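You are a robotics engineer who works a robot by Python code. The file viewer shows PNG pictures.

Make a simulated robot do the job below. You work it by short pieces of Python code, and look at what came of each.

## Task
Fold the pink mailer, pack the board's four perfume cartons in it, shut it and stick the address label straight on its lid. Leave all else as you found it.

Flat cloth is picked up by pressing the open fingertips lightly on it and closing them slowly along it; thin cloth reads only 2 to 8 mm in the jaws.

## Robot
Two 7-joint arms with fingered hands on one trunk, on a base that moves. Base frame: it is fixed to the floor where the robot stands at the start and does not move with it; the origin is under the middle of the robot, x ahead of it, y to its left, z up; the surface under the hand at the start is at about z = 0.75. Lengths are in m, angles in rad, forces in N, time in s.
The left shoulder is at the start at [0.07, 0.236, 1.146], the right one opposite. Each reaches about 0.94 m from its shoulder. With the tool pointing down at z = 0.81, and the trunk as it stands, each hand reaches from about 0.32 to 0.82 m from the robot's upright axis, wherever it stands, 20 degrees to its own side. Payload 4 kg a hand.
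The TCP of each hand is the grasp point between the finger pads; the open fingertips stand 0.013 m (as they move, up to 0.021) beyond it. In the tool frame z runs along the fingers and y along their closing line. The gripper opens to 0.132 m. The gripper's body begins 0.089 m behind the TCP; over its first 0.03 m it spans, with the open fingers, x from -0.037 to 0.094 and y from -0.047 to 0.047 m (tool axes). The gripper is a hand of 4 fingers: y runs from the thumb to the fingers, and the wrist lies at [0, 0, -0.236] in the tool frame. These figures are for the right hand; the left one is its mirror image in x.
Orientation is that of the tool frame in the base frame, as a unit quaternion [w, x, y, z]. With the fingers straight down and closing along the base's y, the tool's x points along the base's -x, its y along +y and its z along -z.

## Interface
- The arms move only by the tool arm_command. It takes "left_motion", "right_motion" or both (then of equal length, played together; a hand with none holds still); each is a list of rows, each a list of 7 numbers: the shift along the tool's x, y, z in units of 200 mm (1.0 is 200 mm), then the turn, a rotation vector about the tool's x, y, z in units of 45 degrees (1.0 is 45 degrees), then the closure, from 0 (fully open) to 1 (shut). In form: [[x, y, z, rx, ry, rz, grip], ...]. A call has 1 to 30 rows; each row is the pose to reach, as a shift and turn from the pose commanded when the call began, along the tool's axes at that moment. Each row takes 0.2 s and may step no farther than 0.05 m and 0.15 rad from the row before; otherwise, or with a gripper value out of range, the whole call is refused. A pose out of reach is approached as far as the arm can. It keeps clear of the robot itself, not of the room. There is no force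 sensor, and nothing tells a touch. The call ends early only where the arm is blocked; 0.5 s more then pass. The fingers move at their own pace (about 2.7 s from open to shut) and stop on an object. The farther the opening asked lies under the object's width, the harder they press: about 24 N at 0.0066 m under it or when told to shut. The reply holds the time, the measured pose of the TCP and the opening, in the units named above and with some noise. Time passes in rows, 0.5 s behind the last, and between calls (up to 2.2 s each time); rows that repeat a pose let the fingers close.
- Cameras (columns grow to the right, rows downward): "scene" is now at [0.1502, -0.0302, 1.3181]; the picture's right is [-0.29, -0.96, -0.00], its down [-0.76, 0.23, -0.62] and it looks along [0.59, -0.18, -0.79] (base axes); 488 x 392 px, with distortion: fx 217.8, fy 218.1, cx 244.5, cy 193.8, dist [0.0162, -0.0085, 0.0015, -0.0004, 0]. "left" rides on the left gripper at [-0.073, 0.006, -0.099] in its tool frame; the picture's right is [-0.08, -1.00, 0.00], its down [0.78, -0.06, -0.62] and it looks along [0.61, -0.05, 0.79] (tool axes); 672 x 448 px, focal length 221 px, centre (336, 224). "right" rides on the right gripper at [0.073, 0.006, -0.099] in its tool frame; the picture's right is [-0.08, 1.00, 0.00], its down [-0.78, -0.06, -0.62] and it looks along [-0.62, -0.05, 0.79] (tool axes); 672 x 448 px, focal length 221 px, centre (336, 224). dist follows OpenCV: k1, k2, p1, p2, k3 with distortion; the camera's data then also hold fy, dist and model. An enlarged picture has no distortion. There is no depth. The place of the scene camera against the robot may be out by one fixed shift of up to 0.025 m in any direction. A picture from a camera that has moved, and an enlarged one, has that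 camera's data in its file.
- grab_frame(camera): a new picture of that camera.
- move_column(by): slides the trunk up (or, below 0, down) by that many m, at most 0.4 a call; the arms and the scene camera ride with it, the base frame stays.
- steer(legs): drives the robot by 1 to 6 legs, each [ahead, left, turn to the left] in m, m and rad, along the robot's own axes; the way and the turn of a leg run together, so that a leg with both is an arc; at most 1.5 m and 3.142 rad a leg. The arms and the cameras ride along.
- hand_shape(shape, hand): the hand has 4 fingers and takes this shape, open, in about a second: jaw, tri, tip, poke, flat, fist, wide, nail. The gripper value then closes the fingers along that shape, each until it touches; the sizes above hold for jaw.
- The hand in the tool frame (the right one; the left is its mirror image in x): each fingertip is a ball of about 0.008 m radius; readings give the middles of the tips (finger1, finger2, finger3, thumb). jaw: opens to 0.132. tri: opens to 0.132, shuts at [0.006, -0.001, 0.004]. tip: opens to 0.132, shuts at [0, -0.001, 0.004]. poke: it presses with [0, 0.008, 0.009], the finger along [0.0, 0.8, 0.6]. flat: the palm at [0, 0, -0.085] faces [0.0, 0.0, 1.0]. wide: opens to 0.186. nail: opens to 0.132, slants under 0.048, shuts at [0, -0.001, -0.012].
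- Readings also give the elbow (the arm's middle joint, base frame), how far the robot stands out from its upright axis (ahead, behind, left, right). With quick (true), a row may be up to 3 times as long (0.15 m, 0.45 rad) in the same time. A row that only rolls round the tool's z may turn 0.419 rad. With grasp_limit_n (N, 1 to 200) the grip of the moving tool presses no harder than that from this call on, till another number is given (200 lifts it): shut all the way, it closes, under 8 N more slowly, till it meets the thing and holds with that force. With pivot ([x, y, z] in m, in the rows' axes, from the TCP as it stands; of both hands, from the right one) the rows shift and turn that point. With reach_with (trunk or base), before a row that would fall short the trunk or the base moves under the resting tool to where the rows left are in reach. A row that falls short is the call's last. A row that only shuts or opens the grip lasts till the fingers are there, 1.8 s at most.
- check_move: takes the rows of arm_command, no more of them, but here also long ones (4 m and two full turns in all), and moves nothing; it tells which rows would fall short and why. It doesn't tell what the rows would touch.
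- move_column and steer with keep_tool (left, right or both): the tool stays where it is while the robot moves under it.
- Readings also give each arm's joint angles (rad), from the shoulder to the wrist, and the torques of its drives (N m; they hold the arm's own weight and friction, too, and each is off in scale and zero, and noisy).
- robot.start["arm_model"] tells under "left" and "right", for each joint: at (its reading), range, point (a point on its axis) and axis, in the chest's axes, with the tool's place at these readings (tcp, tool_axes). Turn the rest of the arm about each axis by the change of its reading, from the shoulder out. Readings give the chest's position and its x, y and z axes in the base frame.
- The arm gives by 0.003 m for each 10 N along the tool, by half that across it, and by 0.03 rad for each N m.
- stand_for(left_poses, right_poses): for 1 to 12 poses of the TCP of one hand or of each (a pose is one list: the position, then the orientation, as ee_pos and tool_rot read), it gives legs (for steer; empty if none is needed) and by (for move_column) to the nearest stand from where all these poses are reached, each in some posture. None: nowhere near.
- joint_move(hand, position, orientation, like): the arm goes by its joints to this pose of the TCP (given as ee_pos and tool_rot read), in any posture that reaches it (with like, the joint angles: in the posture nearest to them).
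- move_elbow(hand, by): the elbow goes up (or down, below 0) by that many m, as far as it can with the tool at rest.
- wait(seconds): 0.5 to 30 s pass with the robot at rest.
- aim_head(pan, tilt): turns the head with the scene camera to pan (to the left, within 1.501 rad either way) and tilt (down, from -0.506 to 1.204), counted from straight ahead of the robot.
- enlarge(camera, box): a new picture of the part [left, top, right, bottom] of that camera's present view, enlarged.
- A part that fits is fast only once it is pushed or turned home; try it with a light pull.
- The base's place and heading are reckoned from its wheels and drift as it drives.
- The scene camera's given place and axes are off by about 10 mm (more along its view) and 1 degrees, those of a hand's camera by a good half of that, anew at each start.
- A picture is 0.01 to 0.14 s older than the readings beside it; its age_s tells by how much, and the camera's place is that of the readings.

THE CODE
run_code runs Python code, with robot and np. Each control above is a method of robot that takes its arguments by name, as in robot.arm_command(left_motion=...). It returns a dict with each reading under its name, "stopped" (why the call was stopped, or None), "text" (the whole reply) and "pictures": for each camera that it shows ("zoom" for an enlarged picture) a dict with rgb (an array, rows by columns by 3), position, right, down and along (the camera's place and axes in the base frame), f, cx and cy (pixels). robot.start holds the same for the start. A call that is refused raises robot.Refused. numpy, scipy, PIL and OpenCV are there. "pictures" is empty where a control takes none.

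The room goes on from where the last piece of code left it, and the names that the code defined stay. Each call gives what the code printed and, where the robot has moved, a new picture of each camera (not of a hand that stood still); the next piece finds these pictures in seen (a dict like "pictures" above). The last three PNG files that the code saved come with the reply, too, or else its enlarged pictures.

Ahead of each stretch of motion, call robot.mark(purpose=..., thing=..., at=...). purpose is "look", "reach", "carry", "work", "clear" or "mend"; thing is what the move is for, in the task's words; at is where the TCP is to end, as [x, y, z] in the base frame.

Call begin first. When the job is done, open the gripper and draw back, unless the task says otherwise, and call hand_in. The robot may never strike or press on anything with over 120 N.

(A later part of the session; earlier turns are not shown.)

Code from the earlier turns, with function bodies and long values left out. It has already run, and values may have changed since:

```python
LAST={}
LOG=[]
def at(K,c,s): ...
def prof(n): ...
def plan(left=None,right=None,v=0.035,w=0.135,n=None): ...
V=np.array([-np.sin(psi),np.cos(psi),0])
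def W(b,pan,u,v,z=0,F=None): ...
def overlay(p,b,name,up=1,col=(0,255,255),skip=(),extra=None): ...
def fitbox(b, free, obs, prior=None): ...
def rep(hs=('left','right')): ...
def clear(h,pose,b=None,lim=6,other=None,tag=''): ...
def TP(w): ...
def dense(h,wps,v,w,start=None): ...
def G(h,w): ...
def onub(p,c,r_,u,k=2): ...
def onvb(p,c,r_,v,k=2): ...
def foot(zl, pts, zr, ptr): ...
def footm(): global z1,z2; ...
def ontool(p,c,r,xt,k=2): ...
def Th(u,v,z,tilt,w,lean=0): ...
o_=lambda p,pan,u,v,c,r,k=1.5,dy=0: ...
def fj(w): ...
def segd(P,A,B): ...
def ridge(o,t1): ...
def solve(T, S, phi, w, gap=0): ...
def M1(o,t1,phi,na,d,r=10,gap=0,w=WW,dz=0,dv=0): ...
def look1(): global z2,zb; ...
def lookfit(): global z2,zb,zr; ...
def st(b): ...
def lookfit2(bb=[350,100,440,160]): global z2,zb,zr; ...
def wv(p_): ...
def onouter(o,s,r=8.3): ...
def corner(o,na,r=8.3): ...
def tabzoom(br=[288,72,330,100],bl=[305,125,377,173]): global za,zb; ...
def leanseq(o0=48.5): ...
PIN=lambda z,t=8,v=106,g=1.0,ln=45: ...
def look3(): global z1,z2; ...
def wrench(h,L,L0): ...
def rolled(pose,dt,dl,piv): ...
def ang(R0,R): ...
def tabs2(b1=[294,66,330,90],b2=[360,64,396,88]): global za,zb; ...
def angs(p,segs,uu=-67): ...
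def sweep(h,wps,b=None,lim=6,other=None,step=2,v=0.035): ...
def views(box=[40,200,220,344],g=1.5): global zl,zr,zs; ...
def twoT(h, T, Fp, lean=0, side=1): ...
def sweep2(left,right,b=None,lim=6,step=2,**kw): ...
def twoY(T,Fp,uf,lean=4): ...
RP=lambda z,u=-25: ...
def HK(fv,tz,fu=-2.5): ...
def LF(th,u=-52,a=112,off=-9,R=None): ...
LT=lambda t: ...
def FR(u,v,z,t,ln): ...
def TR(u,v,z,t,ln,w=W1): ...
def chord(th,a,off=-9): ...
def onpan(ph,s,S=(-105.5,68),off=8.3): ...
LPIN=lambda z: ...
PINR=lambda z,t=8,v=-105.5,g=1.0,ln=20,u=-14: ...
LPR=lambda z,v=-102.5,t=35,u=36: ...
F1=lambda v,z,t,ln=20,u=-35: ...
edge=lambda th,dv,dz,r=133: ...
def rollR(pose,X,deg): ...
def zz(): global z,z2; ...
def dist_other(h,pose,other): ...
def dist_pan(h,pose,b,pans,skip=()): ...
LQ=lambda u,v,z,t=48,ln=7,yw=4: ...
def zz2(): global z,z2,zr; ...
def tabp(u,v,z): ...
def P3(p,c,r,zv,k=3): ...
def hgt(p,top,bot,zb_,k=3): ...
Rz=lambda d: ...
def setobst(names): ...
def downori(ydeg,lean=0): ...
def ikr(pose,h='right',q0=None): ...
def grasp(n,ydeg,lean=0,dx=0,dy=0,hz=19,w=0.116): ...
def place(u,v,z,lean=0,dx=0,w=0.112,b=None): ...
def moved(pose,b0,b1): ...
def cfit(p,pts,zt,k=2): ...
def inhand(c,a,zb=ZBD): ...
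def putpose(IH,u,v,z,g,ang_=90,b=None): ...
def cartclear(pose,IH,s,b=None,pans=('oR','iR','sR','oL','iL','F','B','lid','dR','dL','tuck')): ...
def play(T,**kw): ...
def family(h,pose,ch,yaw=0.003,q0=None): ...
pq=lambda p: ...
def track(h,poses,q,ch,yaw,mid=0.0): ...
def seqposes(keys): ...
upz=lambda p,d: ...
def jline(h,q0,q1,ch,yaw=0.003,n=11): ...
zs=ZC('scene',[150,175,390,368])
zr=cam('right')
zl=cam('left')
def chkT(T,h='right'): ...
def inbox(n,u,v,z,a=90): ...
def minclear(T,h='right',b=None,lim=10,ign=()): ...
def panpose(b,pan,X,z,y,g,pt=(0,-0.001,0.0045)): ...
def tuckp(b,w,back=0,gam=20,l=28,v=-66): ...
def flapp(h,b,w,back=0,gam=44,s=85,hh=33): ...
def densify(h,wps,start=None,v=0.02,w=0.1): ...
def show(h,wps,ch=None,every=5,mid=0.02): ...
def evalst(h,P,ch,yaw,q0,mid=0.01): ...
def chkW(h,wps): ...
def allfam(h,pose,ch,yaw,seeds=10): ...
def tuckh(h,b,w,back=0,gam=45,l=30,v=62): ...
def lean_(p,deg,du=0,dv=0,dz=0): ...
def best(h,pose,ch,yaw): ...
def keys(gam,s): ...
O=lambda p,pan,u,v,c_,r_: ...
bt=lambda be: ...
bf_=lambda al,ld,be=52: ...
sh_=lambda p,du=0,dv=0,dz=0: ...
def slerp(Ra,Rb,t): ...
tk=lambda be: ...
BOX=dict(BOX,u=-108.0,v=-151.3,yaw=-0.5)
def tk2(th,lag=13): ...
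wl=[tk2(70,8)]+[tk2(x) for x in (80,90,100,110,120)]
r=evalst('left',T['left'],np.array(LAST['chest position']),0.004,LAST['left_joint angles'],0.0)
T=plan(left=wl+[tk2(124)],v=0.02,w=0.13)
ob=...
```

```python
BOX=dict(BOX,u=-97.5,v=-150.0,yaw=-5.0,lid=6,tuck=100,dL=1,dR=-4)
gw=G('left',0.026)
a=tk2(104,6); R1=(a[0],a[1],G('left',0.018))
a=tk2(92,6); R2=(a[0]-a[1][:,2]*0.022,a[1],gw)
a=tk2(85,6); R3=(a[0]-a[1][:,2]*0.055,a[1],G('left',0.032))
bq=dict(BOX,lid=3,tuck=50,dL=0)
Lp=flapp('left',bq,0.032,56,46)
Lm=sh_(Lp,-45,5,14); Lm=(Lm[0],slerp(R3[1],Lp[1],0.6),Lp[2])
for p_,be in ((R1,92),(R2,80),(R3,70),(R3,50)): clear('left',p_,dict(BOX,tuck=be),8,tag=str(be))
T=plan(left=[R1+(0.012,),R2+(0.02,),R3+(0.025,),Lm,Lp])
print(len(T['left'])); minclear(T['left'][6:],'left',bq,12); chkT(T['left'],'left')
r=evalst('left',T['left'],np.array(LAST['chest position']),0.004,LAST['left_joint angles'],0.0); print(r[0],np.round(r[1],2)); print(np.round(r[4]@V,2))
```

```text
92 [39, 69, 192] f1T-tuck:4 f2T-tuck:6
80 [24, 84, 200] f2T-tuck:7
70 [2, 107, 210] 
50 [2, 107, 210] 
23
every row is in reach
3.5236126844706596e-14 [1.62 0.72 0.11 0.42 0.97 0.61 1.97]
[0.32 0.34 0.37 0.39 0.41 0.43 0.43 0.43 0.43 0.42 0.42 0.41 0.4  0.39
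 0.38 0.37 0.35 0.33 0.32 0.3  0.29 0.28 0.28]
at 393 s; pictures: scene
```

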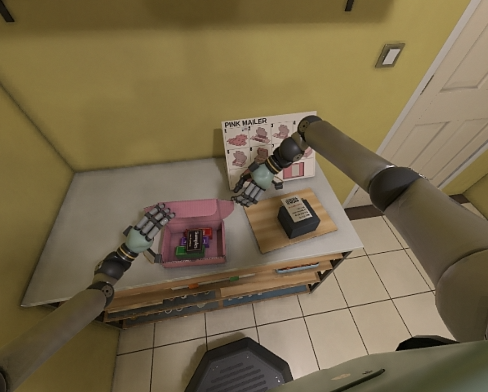

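```python
a=tk2(100,5); U1=(a[0],a[1],1.0); U2=(a[0],a[1],G('left',0.024))
T1=plan(left=[U1],v=0.02,w=0.13)['left']+[U2]
a=tk2(92,5); R2=(a[0]-a[1][:,2]*0.022,a[1],G('left',0.028))
K,c_=dense('left',[R2+(0.02,),R3+(0.025,),Lm],0.035,0.135,start=U2); n=int(np.ceil(c_[-1]))+1
T={'left':T1+[at(K,c_,s*c_[-1]) for s in prof(n)]}
print(len(T['left']))
if chkT(T['left'],'left'):
    robot.mark(purpose='clear',thing="mailer's tuck flap",at=Lm[0].tolist())
    play(T); rep(); print('elbV',np.array(LAST['left_elbow'])@V)
views([135,160,265,275])
```

```text
20
every row is in reach
left t=398.2 tcp(box) [ 37.6 175.2 202.9] err [-1.1  1.   0.8] rot [-0.09 -0.31 -0.44] w 0.0313 elb [0.283 0.345 1.251] q [ 1.21  0.67 -1.96  0.85 -0.03  1.27  0.09]
   tool [[-22.5, 23.1, 4.9], [0.3, 24.3, 5.2], [23.0, 23.9, 4.2], [-0.4, -24.8, 3.9]]
   box [[6.3, 166.5, 199.6], [21.2, 162.2, 216.4], [37.0, 159.7, 232.5], [55.5, 179.9, 185.9]] tq [24.4, 4.39, 8.43, -0.79, 1.06, 0.77, 0.27]
right t=398.2 tcp(box) [  92.7 -162.6  185.6] err [0.1 1.9 0.7] rot [ 0.17 -0.06  0.28] w 0.0327 elb [ 0.265 -0.489  1.2  ] q [ 0.94  0.59 -0.9   0.99 -1.36  0.22 -1.26]
   tool [[23.1, 24.6, 4.8], [-0.2, 23.1, 4.7], [-23.3, 24.3, 5.2], [0.0, -25.7, 1.7]]
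   box [[67.7, -178.0, 168.3], [69.2, -161.7, 184.9], [67.9, -145.3, 201.2], [117.9, -158.6, 181.8]] tq [20.26, 4.64, 6.22, 4.08, 0.16, 0.69, -0.02]
elbV 0.37536567471829907
at 398 s; pictures: scene, left, s.png, r.png, l.png
```

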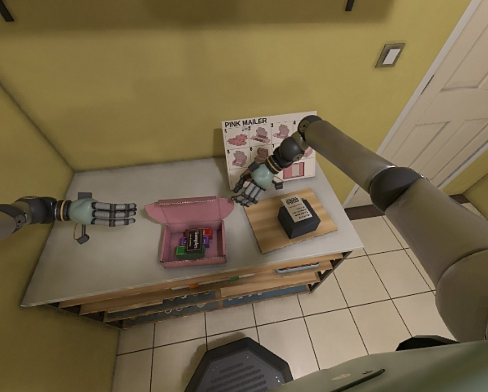

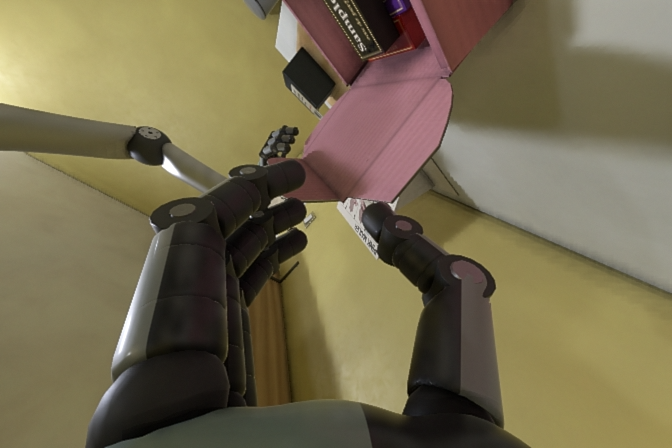

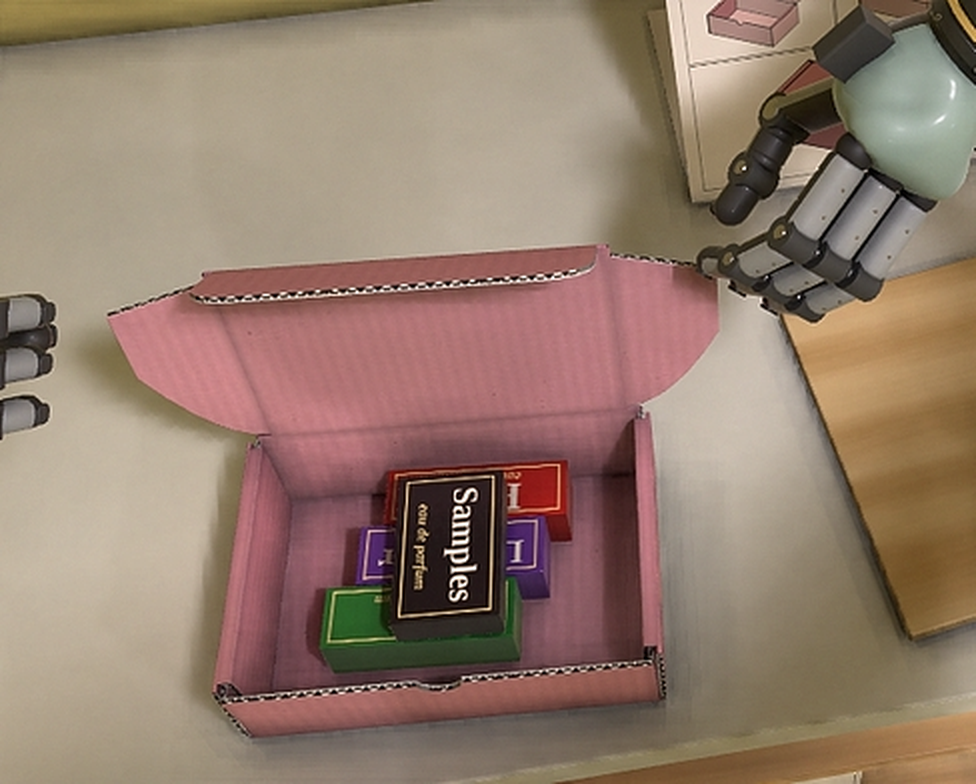

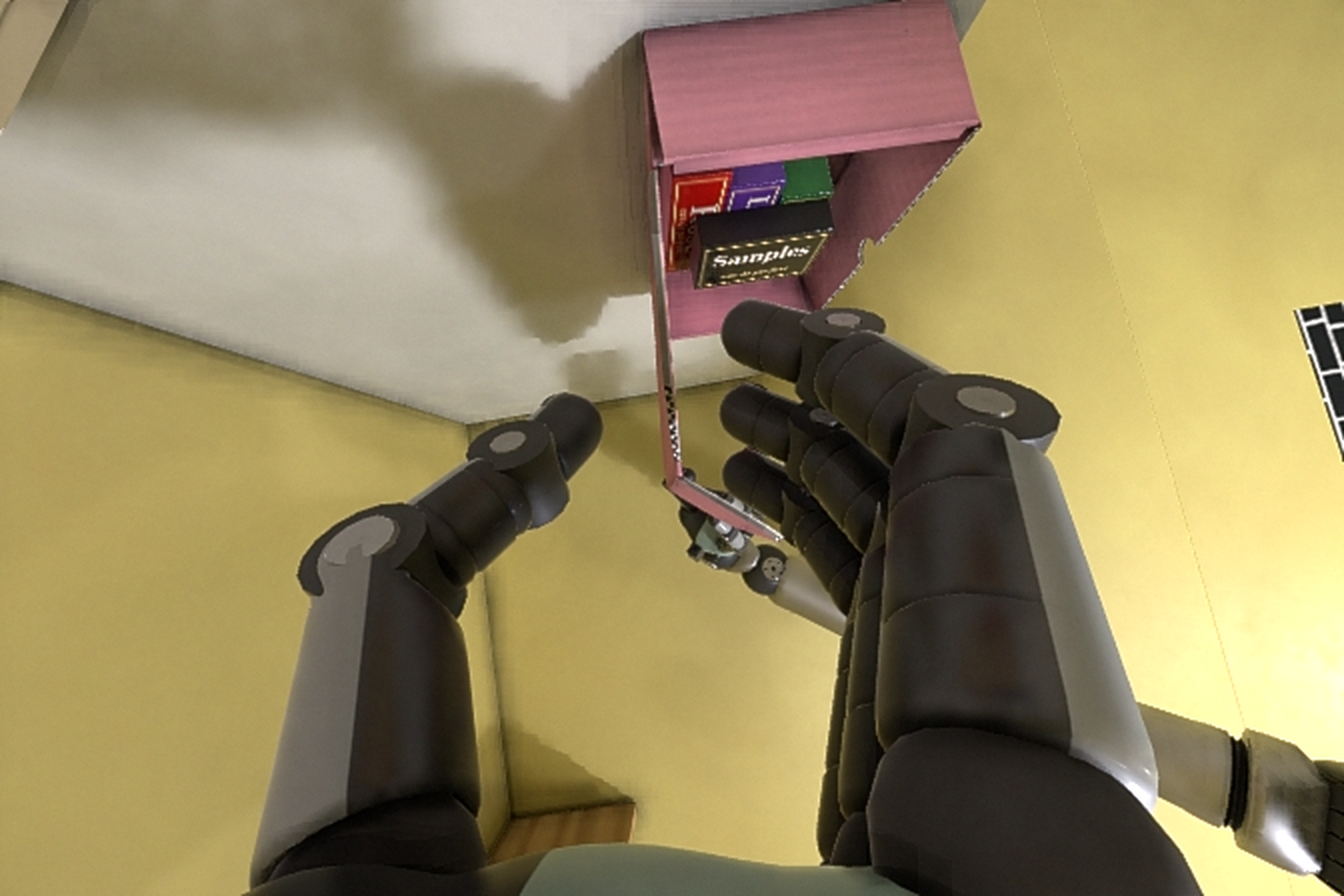

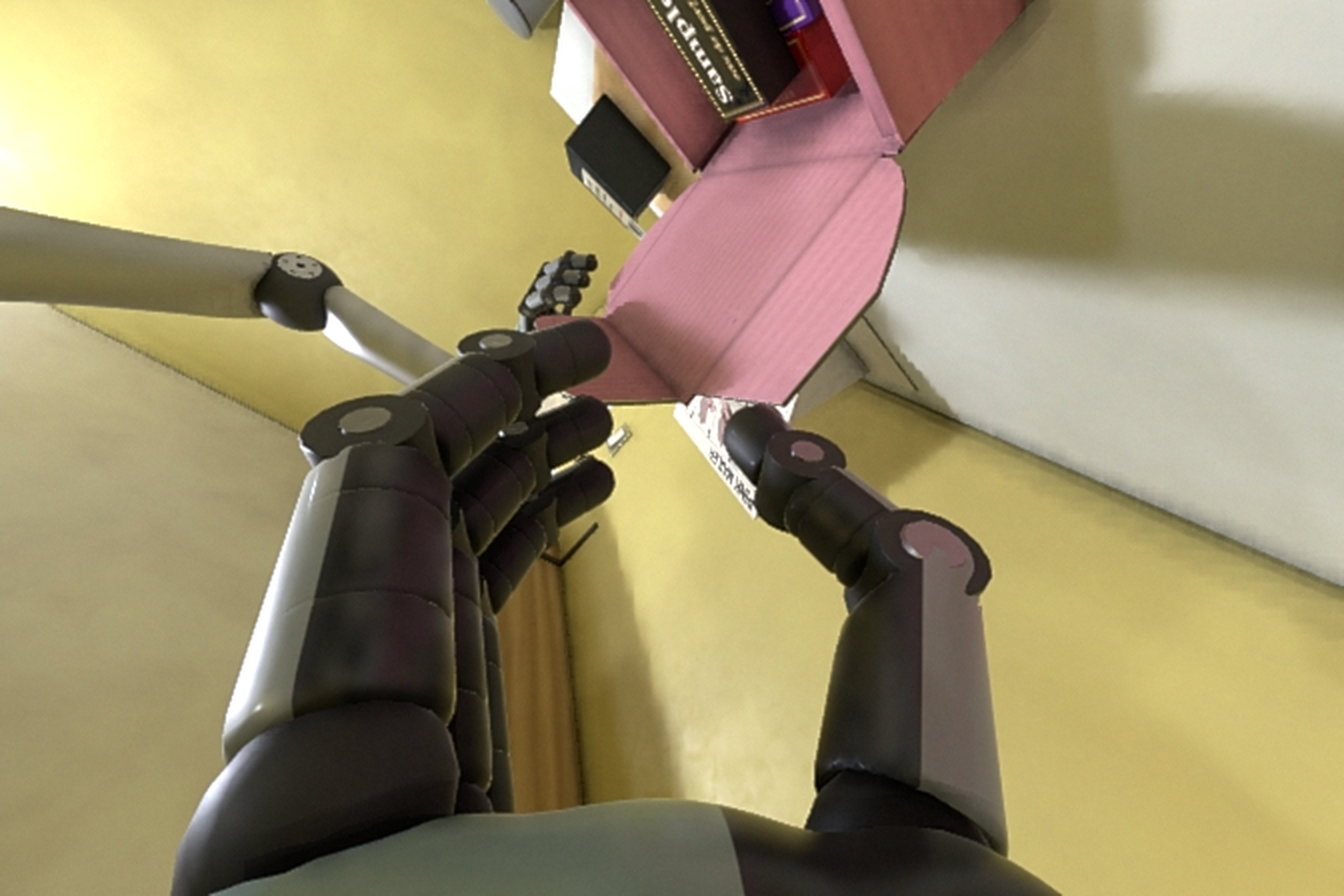

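```python
oS=[O(zs,'lid',266,-97.5,608,245),O(zs,'lid',266,97.5,203,273),O(zs,'dL',240,151.5,108,316),O(zs,'dR',240,-151.5,718,268),O(zs,'F',-132,105.3,221,699),O(zs,'F',-132,-105.3,660,657),O(zs,'tuck',323,-73,562,277),O(zs,'tuck',323,73,226,300),O(zs,'B',131.5,-105.3,644,405),O(zs,'base',-69,108,251,738),O(zs,'base',-69,-108,665,697)]
oRr=[O(zr,'lid',266,-97.5,680,476),O(zr,'lid',266,97.5,667,485),O(zr,'F',-132,-105.3,980,126),O(zr,'base',69,-108,644,33),O(zr,'tuck',323,-73,781,538)]
oLl=[O(zl,'dL',240,151.5,783,403),O(zl,'lid',266,97.5,688,402),O(zl,'B',131.5,105.3,897,153),O(zl,'dL',189,151.5,880,291),O(zl,'B',131.5,-105.3,699,173)]
b=fitbox(dict(BOX,tuck=55),['u','v','yaw','lid','tuck','dL','dR','B','F'],oS+oRr+oLl,prior={'B':0.5,'F':0.5})
for nme,ob in (('S',oS),('R',oRr),('L',oLl)):
    print(nme); fitbox(b,['u','v','yaw'],ob,prior={'yaw':2})
overlay(zs,b,'s.png',2); overlay(zr,b,'r.png',2); overlay(zl,b,'l.png',2);
```

```text
{'u': -100.5, 'v': -149.6, 'yaw': -4.1, 'lid': 1.7, 'tuck': 54.5, 'dL': 0.5, 'dR': -3.9, 'B': 83.7, 'F': 85.6} res [1.  1.5 0.9 0.8 1.2 2.8 5.2 0.9 0.8 1.6 0.6 1.8 0.7 2.1 1.6 0.8 1.6 2.5
 1.1 1.7 2. ]
S
{'u': -100.3, 'v': -149.6, 'yaw': -4.0} res [0.7 1.4 0.9 0.8 1.4 2.6 5.3 1.  0.6 1.7 0.7]
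R
{'u': -100.7, 'v': -148.2, 'yaw': -4.2} res [1.7 0.8 1.3 1.  0.9]
L
{'u': -101.0, 'v': -150.3, 'yaw': -4.5} res [1.5 2.4 0.  1.  1.7]
at 398 s; pictures: s.png, r.png, l.png
```

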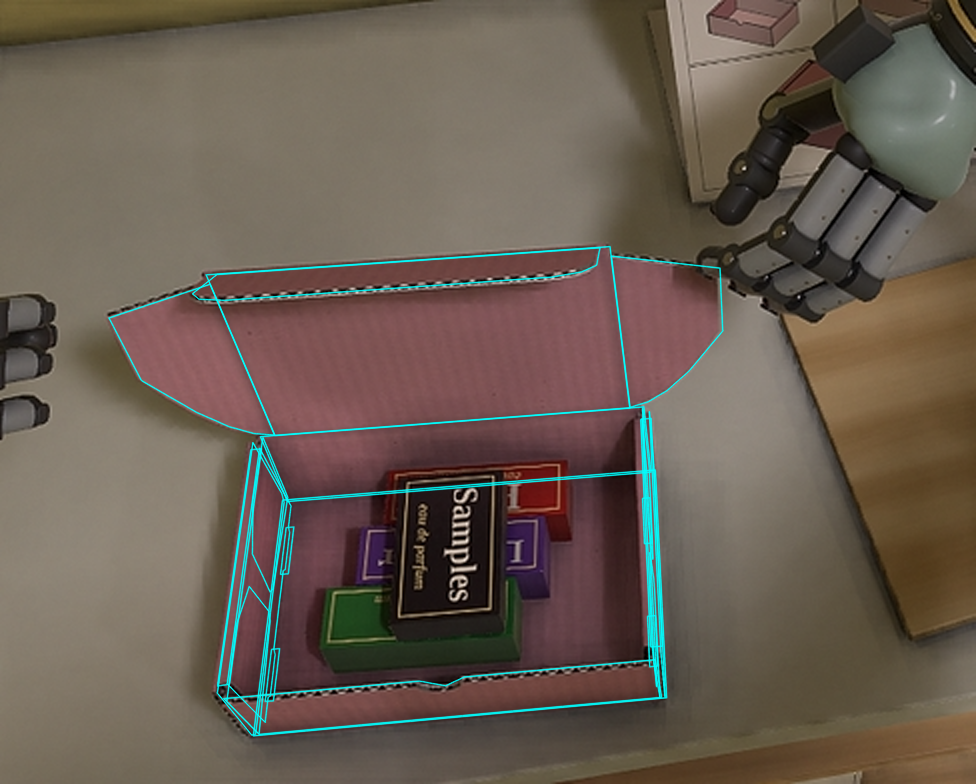

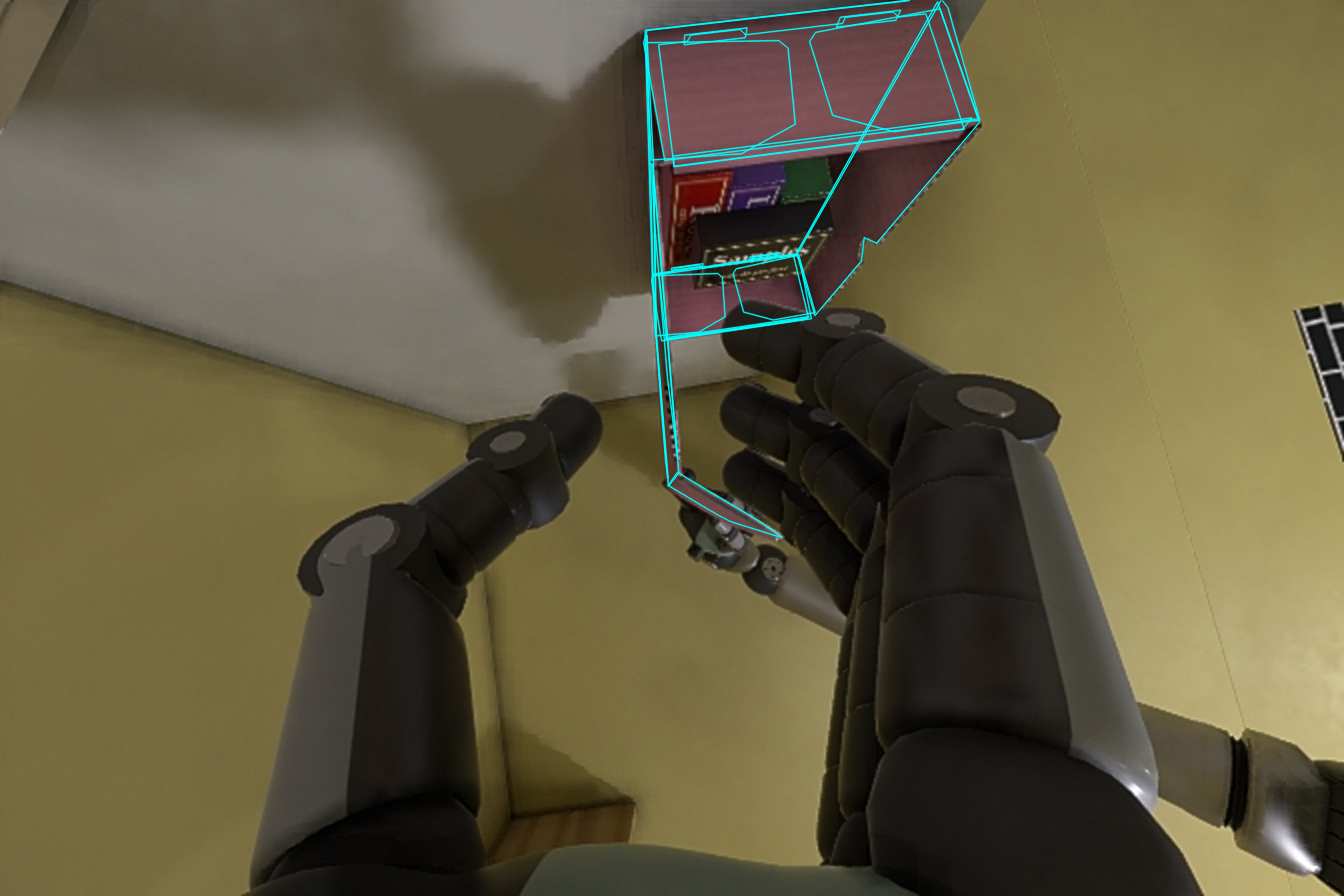

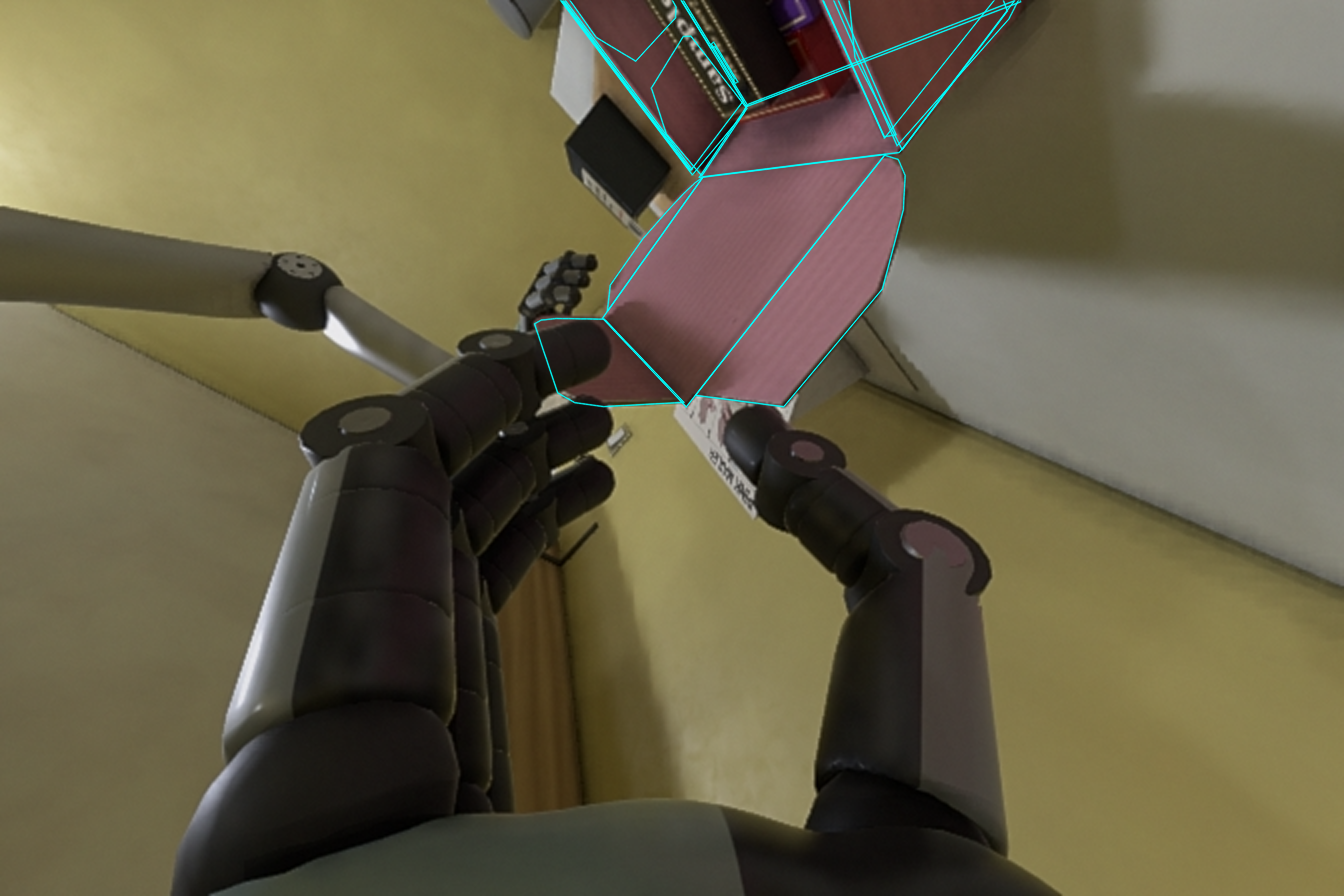

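```python
BOX=dict(b); GF=46; SF,HF=85,33
ub_=W(BOX,'base',1000,0)-W(BOX,'base',0,0); vb_=W(BOX,'base',0,1000)-W(BOX,'base',0,0)
for n,(u_,v_,z_,a_) in dict(rose=(46.6,-10.6,1,90),lav=(12.8,2,1,90),lily=(-22,17.9,1,90),samp=(6,-2,32,0)).items(): inbox(n,u_,v_,z_,a_)
setobst(['rose','lav','lily','samp'])
PT=np.array([0,0.0005,0.003])
def fl2(h,b,al,th,w=0,back=0):
    sg=1 if h=='left' else -1; pan='dL' if sg>0 else 'dR'
    X=W(dict(b,**{pan:al}),pan,131.5+SF,sg*(97.5+HF),-1)
    R=flapp(h,dict(b,**{pan:th}),0,0,GF)[1]
    return (X-R@PT-R[:,2]*back/1000,R,G(h,w))
SEQ=[(8,14,1.7,-4.1),(20,30,1.7,-4.1),(35,45,1.7,-4.1),(50,58,1.7,-3.5),(65,70,1.7,-2.5),(80,81,2,-1.5),(92,90,4,-0.5),(97,93,12,0),(97,93,26,0),(97,93,40,0)]
for al,th,ld,yw in SEQ:
    b_=dict(BOX,dL=al,dR=al,lid=ld,yaw=yw)
    for h in ('left',): clear(h,fl2(h,b_,al,th,0.002),b_,9,tag='%s a%d l%d'%(h,al,ld))
A={'left':[fl2('left',BOX,0.5,0.5,0.03,52),fl2('left',BOX,0.5,0.5,0.02)],'right':[fl2('right',BOX,-3.9,-3.9,0.03,38),fl2('right',BOX,-3.9,-3.9,0.02)]}
T=plan(left=A['left'],right=A['right'],v=0.025)
for h in T:
    print(h,minclear(T[h],h,lim=8))
    chkW(h,A[h]+[fl2(h,dict(BOX,lid=ld,yaw=yw),al,th) for al,th,ld,yw in SEQ]+[fl2(h,dict(BOX,lid=40,yaw=0),92,92,0.02,45)])
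```

```text
left a8 l1 [78, 132, 148] f3T-lid:7 f1T-dL:1 f2T-dL:-1 f3T-dL:-2 thT-dL:2
left a20 l1 [71, 131, 149] f3T-lid:6 f1T-dL:2 f2T-dL:-1 f3T-dL:-4 thT-dL:2
left a35 l1 [63, 127, 150] f3T-lid:6 f1T-dL:2 f2T-dL:-1 f3T-dL:-4 thT-dL:2
left a50 l1 [56, 120, 150] f3T-lid:7 f1T-dL:1 f2T-dL:-1 f3T-dL:-3 thT-dL:2
left a65 l1 [51, 113, 151] f3T-lid:8 f1T-dL:1 f2T-dL:-1 f3T-dL:-2 thT-dL:2
left a80 l2 [48, 104, 151] f3T-lid:8 f1T-dL:-0 f2T-dL:-1 f3T-dL:-1 thT-dL:2
left a92 l4 [44, 97, 150] f3T-lid:7 f1T-dL:-1 f2T-dL:-0 f3T-dL:0 thT-dL:2
left a97 l12 [32, 94, 145] f3T-lid:6 f1T-dL:-2 f2T-dL:-0 f3T-dL:1 thT-dL:2
left a97 l26 [14, 94, 132] f3T-lid:6 f1T-dL:-2 f2T-dL:-0 f3T-dL:1 thT-dL:2
left a97 l40 [-2, 94, 114] f3T-lid:6 f1T-dL:-2 f2T-dL:-0 f3T-dL:1 thT-dL:2
left 99
left every row is in reach
left fingertips at the last pose, as now bent (base frame): [[0.452, 0.018, 0.852], [0.456, 0.019, 0.875], [0.46, 0.019, 0.898], [0.46, 0.067, 0.874]]
right 99
right every row is in reach
right fingertips at the last pose, as now bent (base frame): [[0.437, -0.122, 0.852], [0.441, -0.124, 0.875], [0.445, -0.125, 0.897], [0.432, -0.173, 0.874]]
at 398 s; pictures: scene
```

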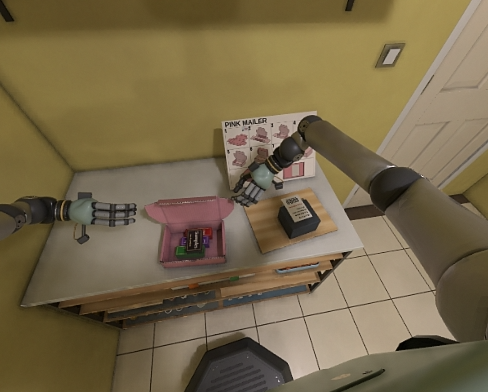

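```python
for h in T:
    q=T[h][-1]; T[h]+=[(q[0],q[1],G(h,0.01)),(q[0],q[1],1.0)]
robot.mark(purpose='reach',thing="mailer's two dust flaps",at=A['right'][1][0].tolist())
play(T,grasp_limit_n=20); rep(); print('elbV',np.array(LAST['left_elbow'])@V)
views([135,160,265,275])
```

```text
left t=402.7 tcp(box) [ 82.6 132.5 148.9] err [-0.6 -0.1  0.8] rot [-0.01 -0.08 -0.25] w 0.0 elb [0.334 0.245 1.274] q [ 1.36  0.32 -2.46  0.62  0.17  1.19 -0.32]
   tool [[-23.1, 7.6, 5.5], [0.2, 7.3, 4.5], [23.0, 7.0, 4.9], [0.1, -8.0, 3.1]]
   box [[73.4, 144.6, 129.1], [75.1, 129.1, 146.5], [76.8, 113.0, 162.5], [90.5, 130.3, 146.2]] tq [28.16, 2.96, 5.59, -4.09, 0.91, 0.29, 0.25]
right t=402.7 tcp(box) [  85.7 -132.7  147.5] err [-0.2 -0.1 -0.4] rot [-0.14 -0.12 -0.02] w 0.0001 elb [ 0.26  -0.483  1.182] q [ 0.89  0.56 -0.96  1.03 -1.21  0.2  -1.23]
   tool [[23.0, 7.7, 4.5], [-0.6, 6.2, 4.8], [-22.2, 5.4, 5.2], [-0.3, -8.8, 2.7]]
   box [[77.4, -145.9, 128.4], [79.0, -129.2, 145.1], [80.0, -113.9, 160.3], [94.2, -129.9, 145.2]] tq [21.07, 4.43, 6.49, 4.17, 0.43, 0.51, -0.01]
elbV 0.2810506322981295
at 403 s; pictures: scene, right, left, s.png, r.png, l.png
```

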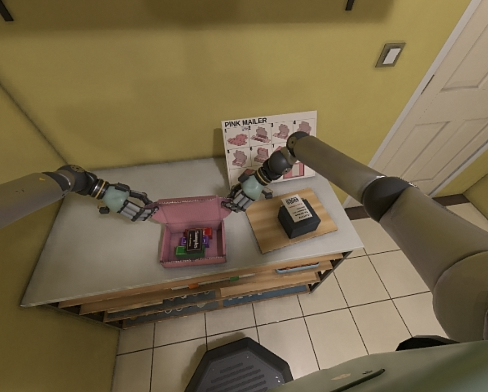

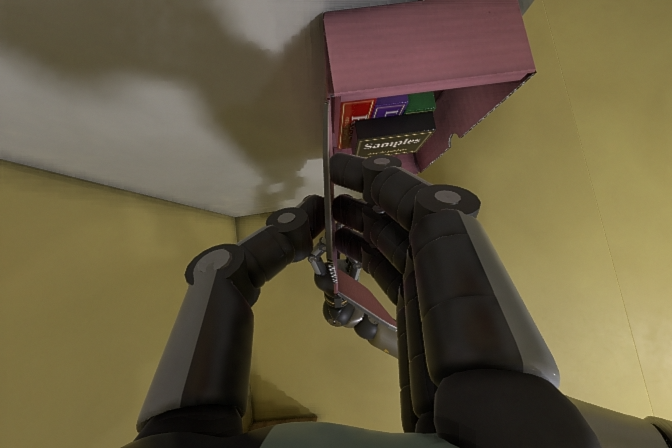

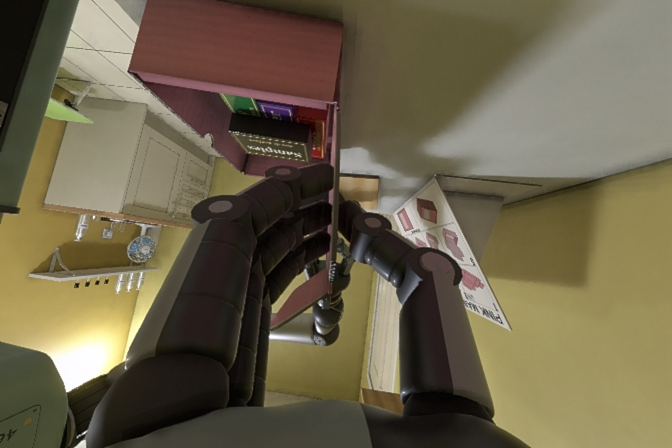

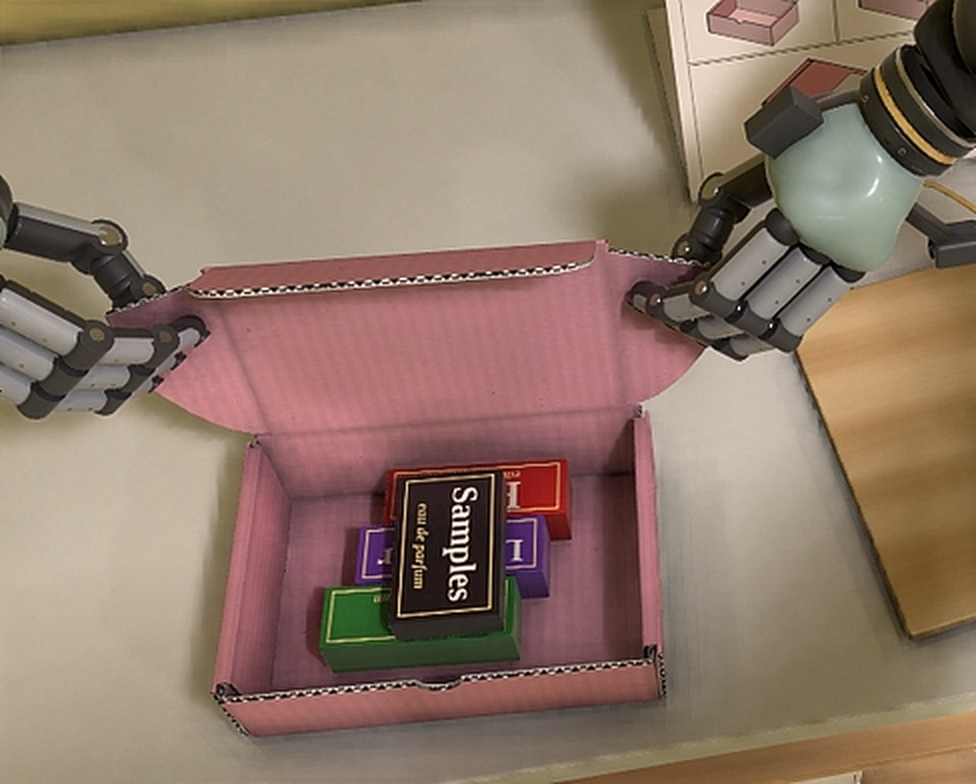

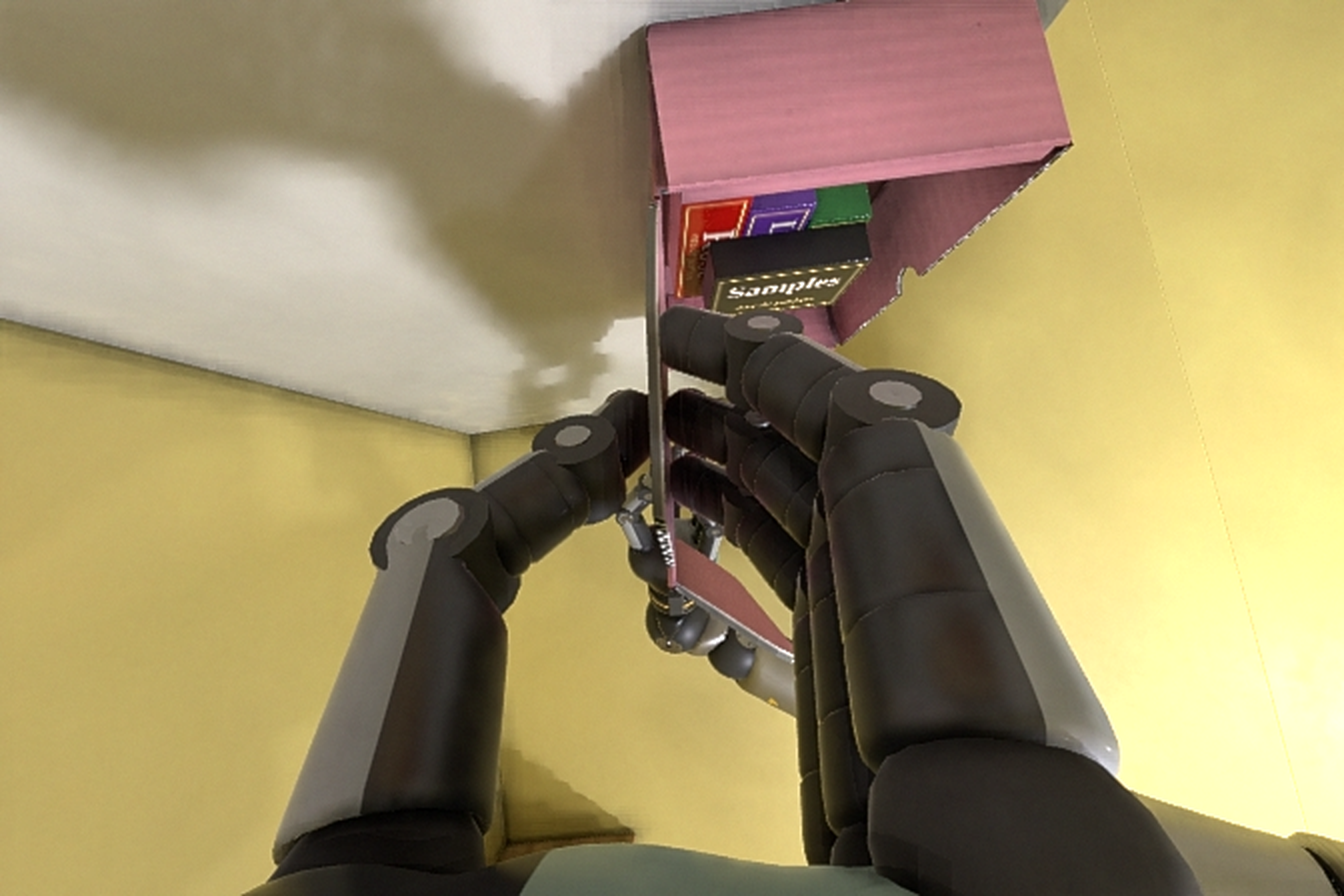

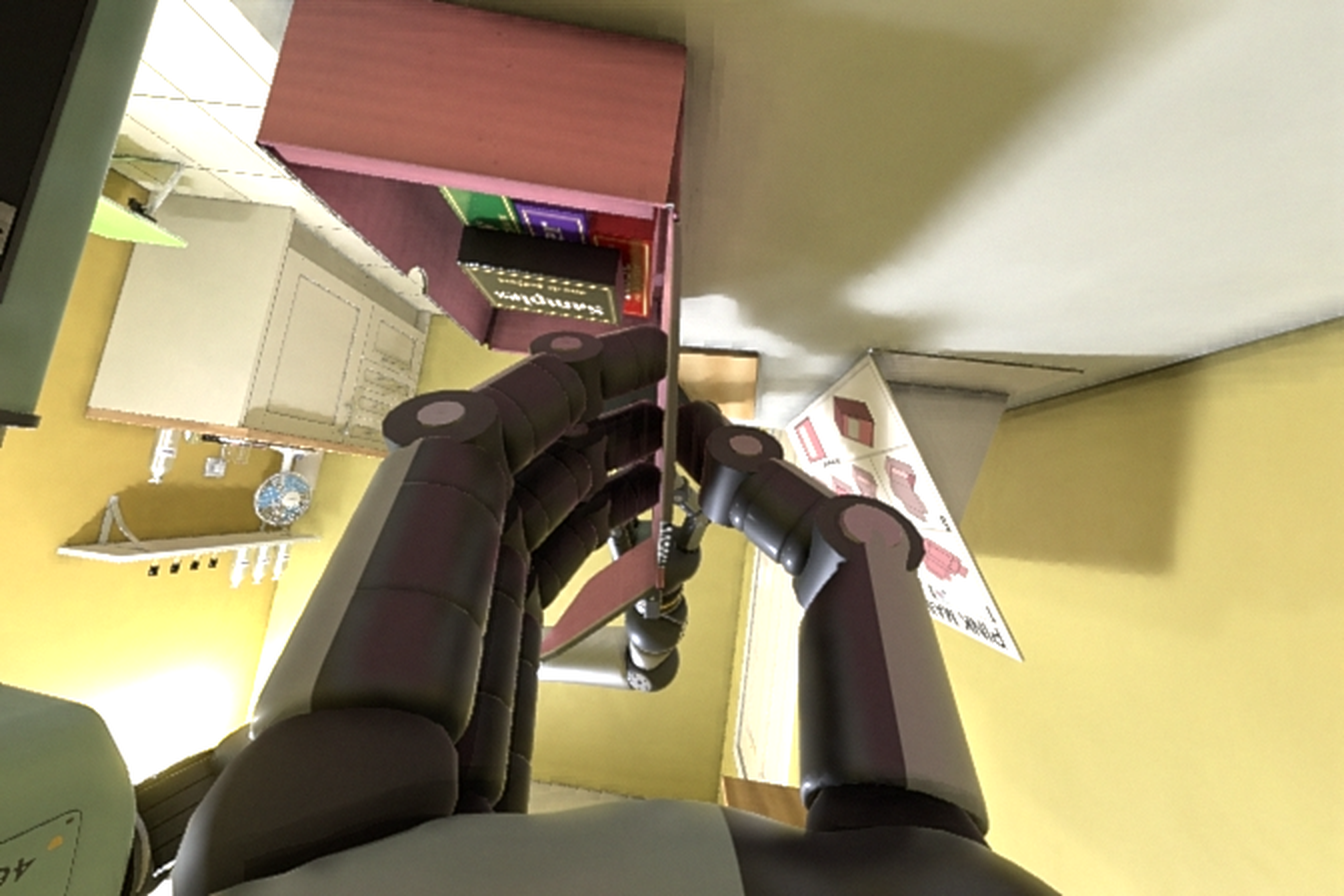

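```python
def seqrows(S,n,a0={'left':0,'right':0},w=0):
    S=np.array(S,float); d=np.r_[0,np.cumsum(np.maximum(np.abs(np.diff(S[:,1])),np.abs(np.diff(S[:,2])))+0.01)]; out={'left':[],'right':[]}
    for s in prof(n):
        al,th,ld,yw=[np.interp(s*d[-1],d,S[:,i]) for i in range(4)]
        for h in out:
            o=a0[h]*max(0,1-th/30); out[h].append(fl2(h,dict(BOX,lid=ld,yaw=yw),al+o,th+o,w))
    return out
S1=[(0,0,1.7,-4.1)]+SEQ[:6]+[(94,92,3,-0.5)]
T=seqrows(S1,16,{'left':0.5,'right':-3.9})
ok=all([chkT(T[h],h) for h in T])
if ok:
    robot.mark(purpose='work',thing="mailer's two dust flaps",at=T['right'][-1][0].tolist())
    Lref=LOG[-1]; play(T); rep(); print('elbV',np.array(LAST['left_elbow'])@V)
views([135,160,265,275])
```

```text
every row is in reach
every row is in reach
left t=406.5 tcp(box) [ 37.3  99.7 151.9] err [-2.3  1.4  1.6] rot [-0.06 -0.15 -0.12] w 0.0 elb [0.297 0.332 1.267] q [ 1.28  0.63 -1.92  1.83 -0.51 -0.96  0.67]
   tool [[-22.8, 7.4, 4.5], [0.2, 7.3, 4.5], [23.0, 7.0, 4.9], [0.1, -8.0, 3.1]]
   box [[24.4, 91.0, 133.1], [41.2, 92.7, 148.7], [58.1, 94.6, 163.9], [38.7, 107.9, 149.7]] tq [21.48, 1.27, 10.65, 3.49, 1.17, -0.13, 0.23]
right t=406.5 tcp(box) [ 49.5 -92.8 150.7] err [-2.2  0.2  0.4] rot [0.23 0.23 0.2 ] w 0.0001 elb [ 0.2   -0.454  1.101] q [ 0.59  0.48 -1.26  1.81  0.16 -1.4  -0.32]
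   tool [[23.3, 7.7, 4.4], [-0.4, 6.5, 4.0], [-23.5, 7.1, 5.4], [-0.3, -8.8, 2.7]]
   box [[35.1, -85.5, 131.7], [52.3, -86.2, 148.0], [70.3, -85.0, 162.6], [51.8, -101.5, 148.9]] tq [13.72, -0.61, 6.25, 6.67, 0.62, 0.69, -0.04]
elbV 0.3631024903778588
at 407 s; pictures: scene, right, left, s.png, r.png, l.png
```

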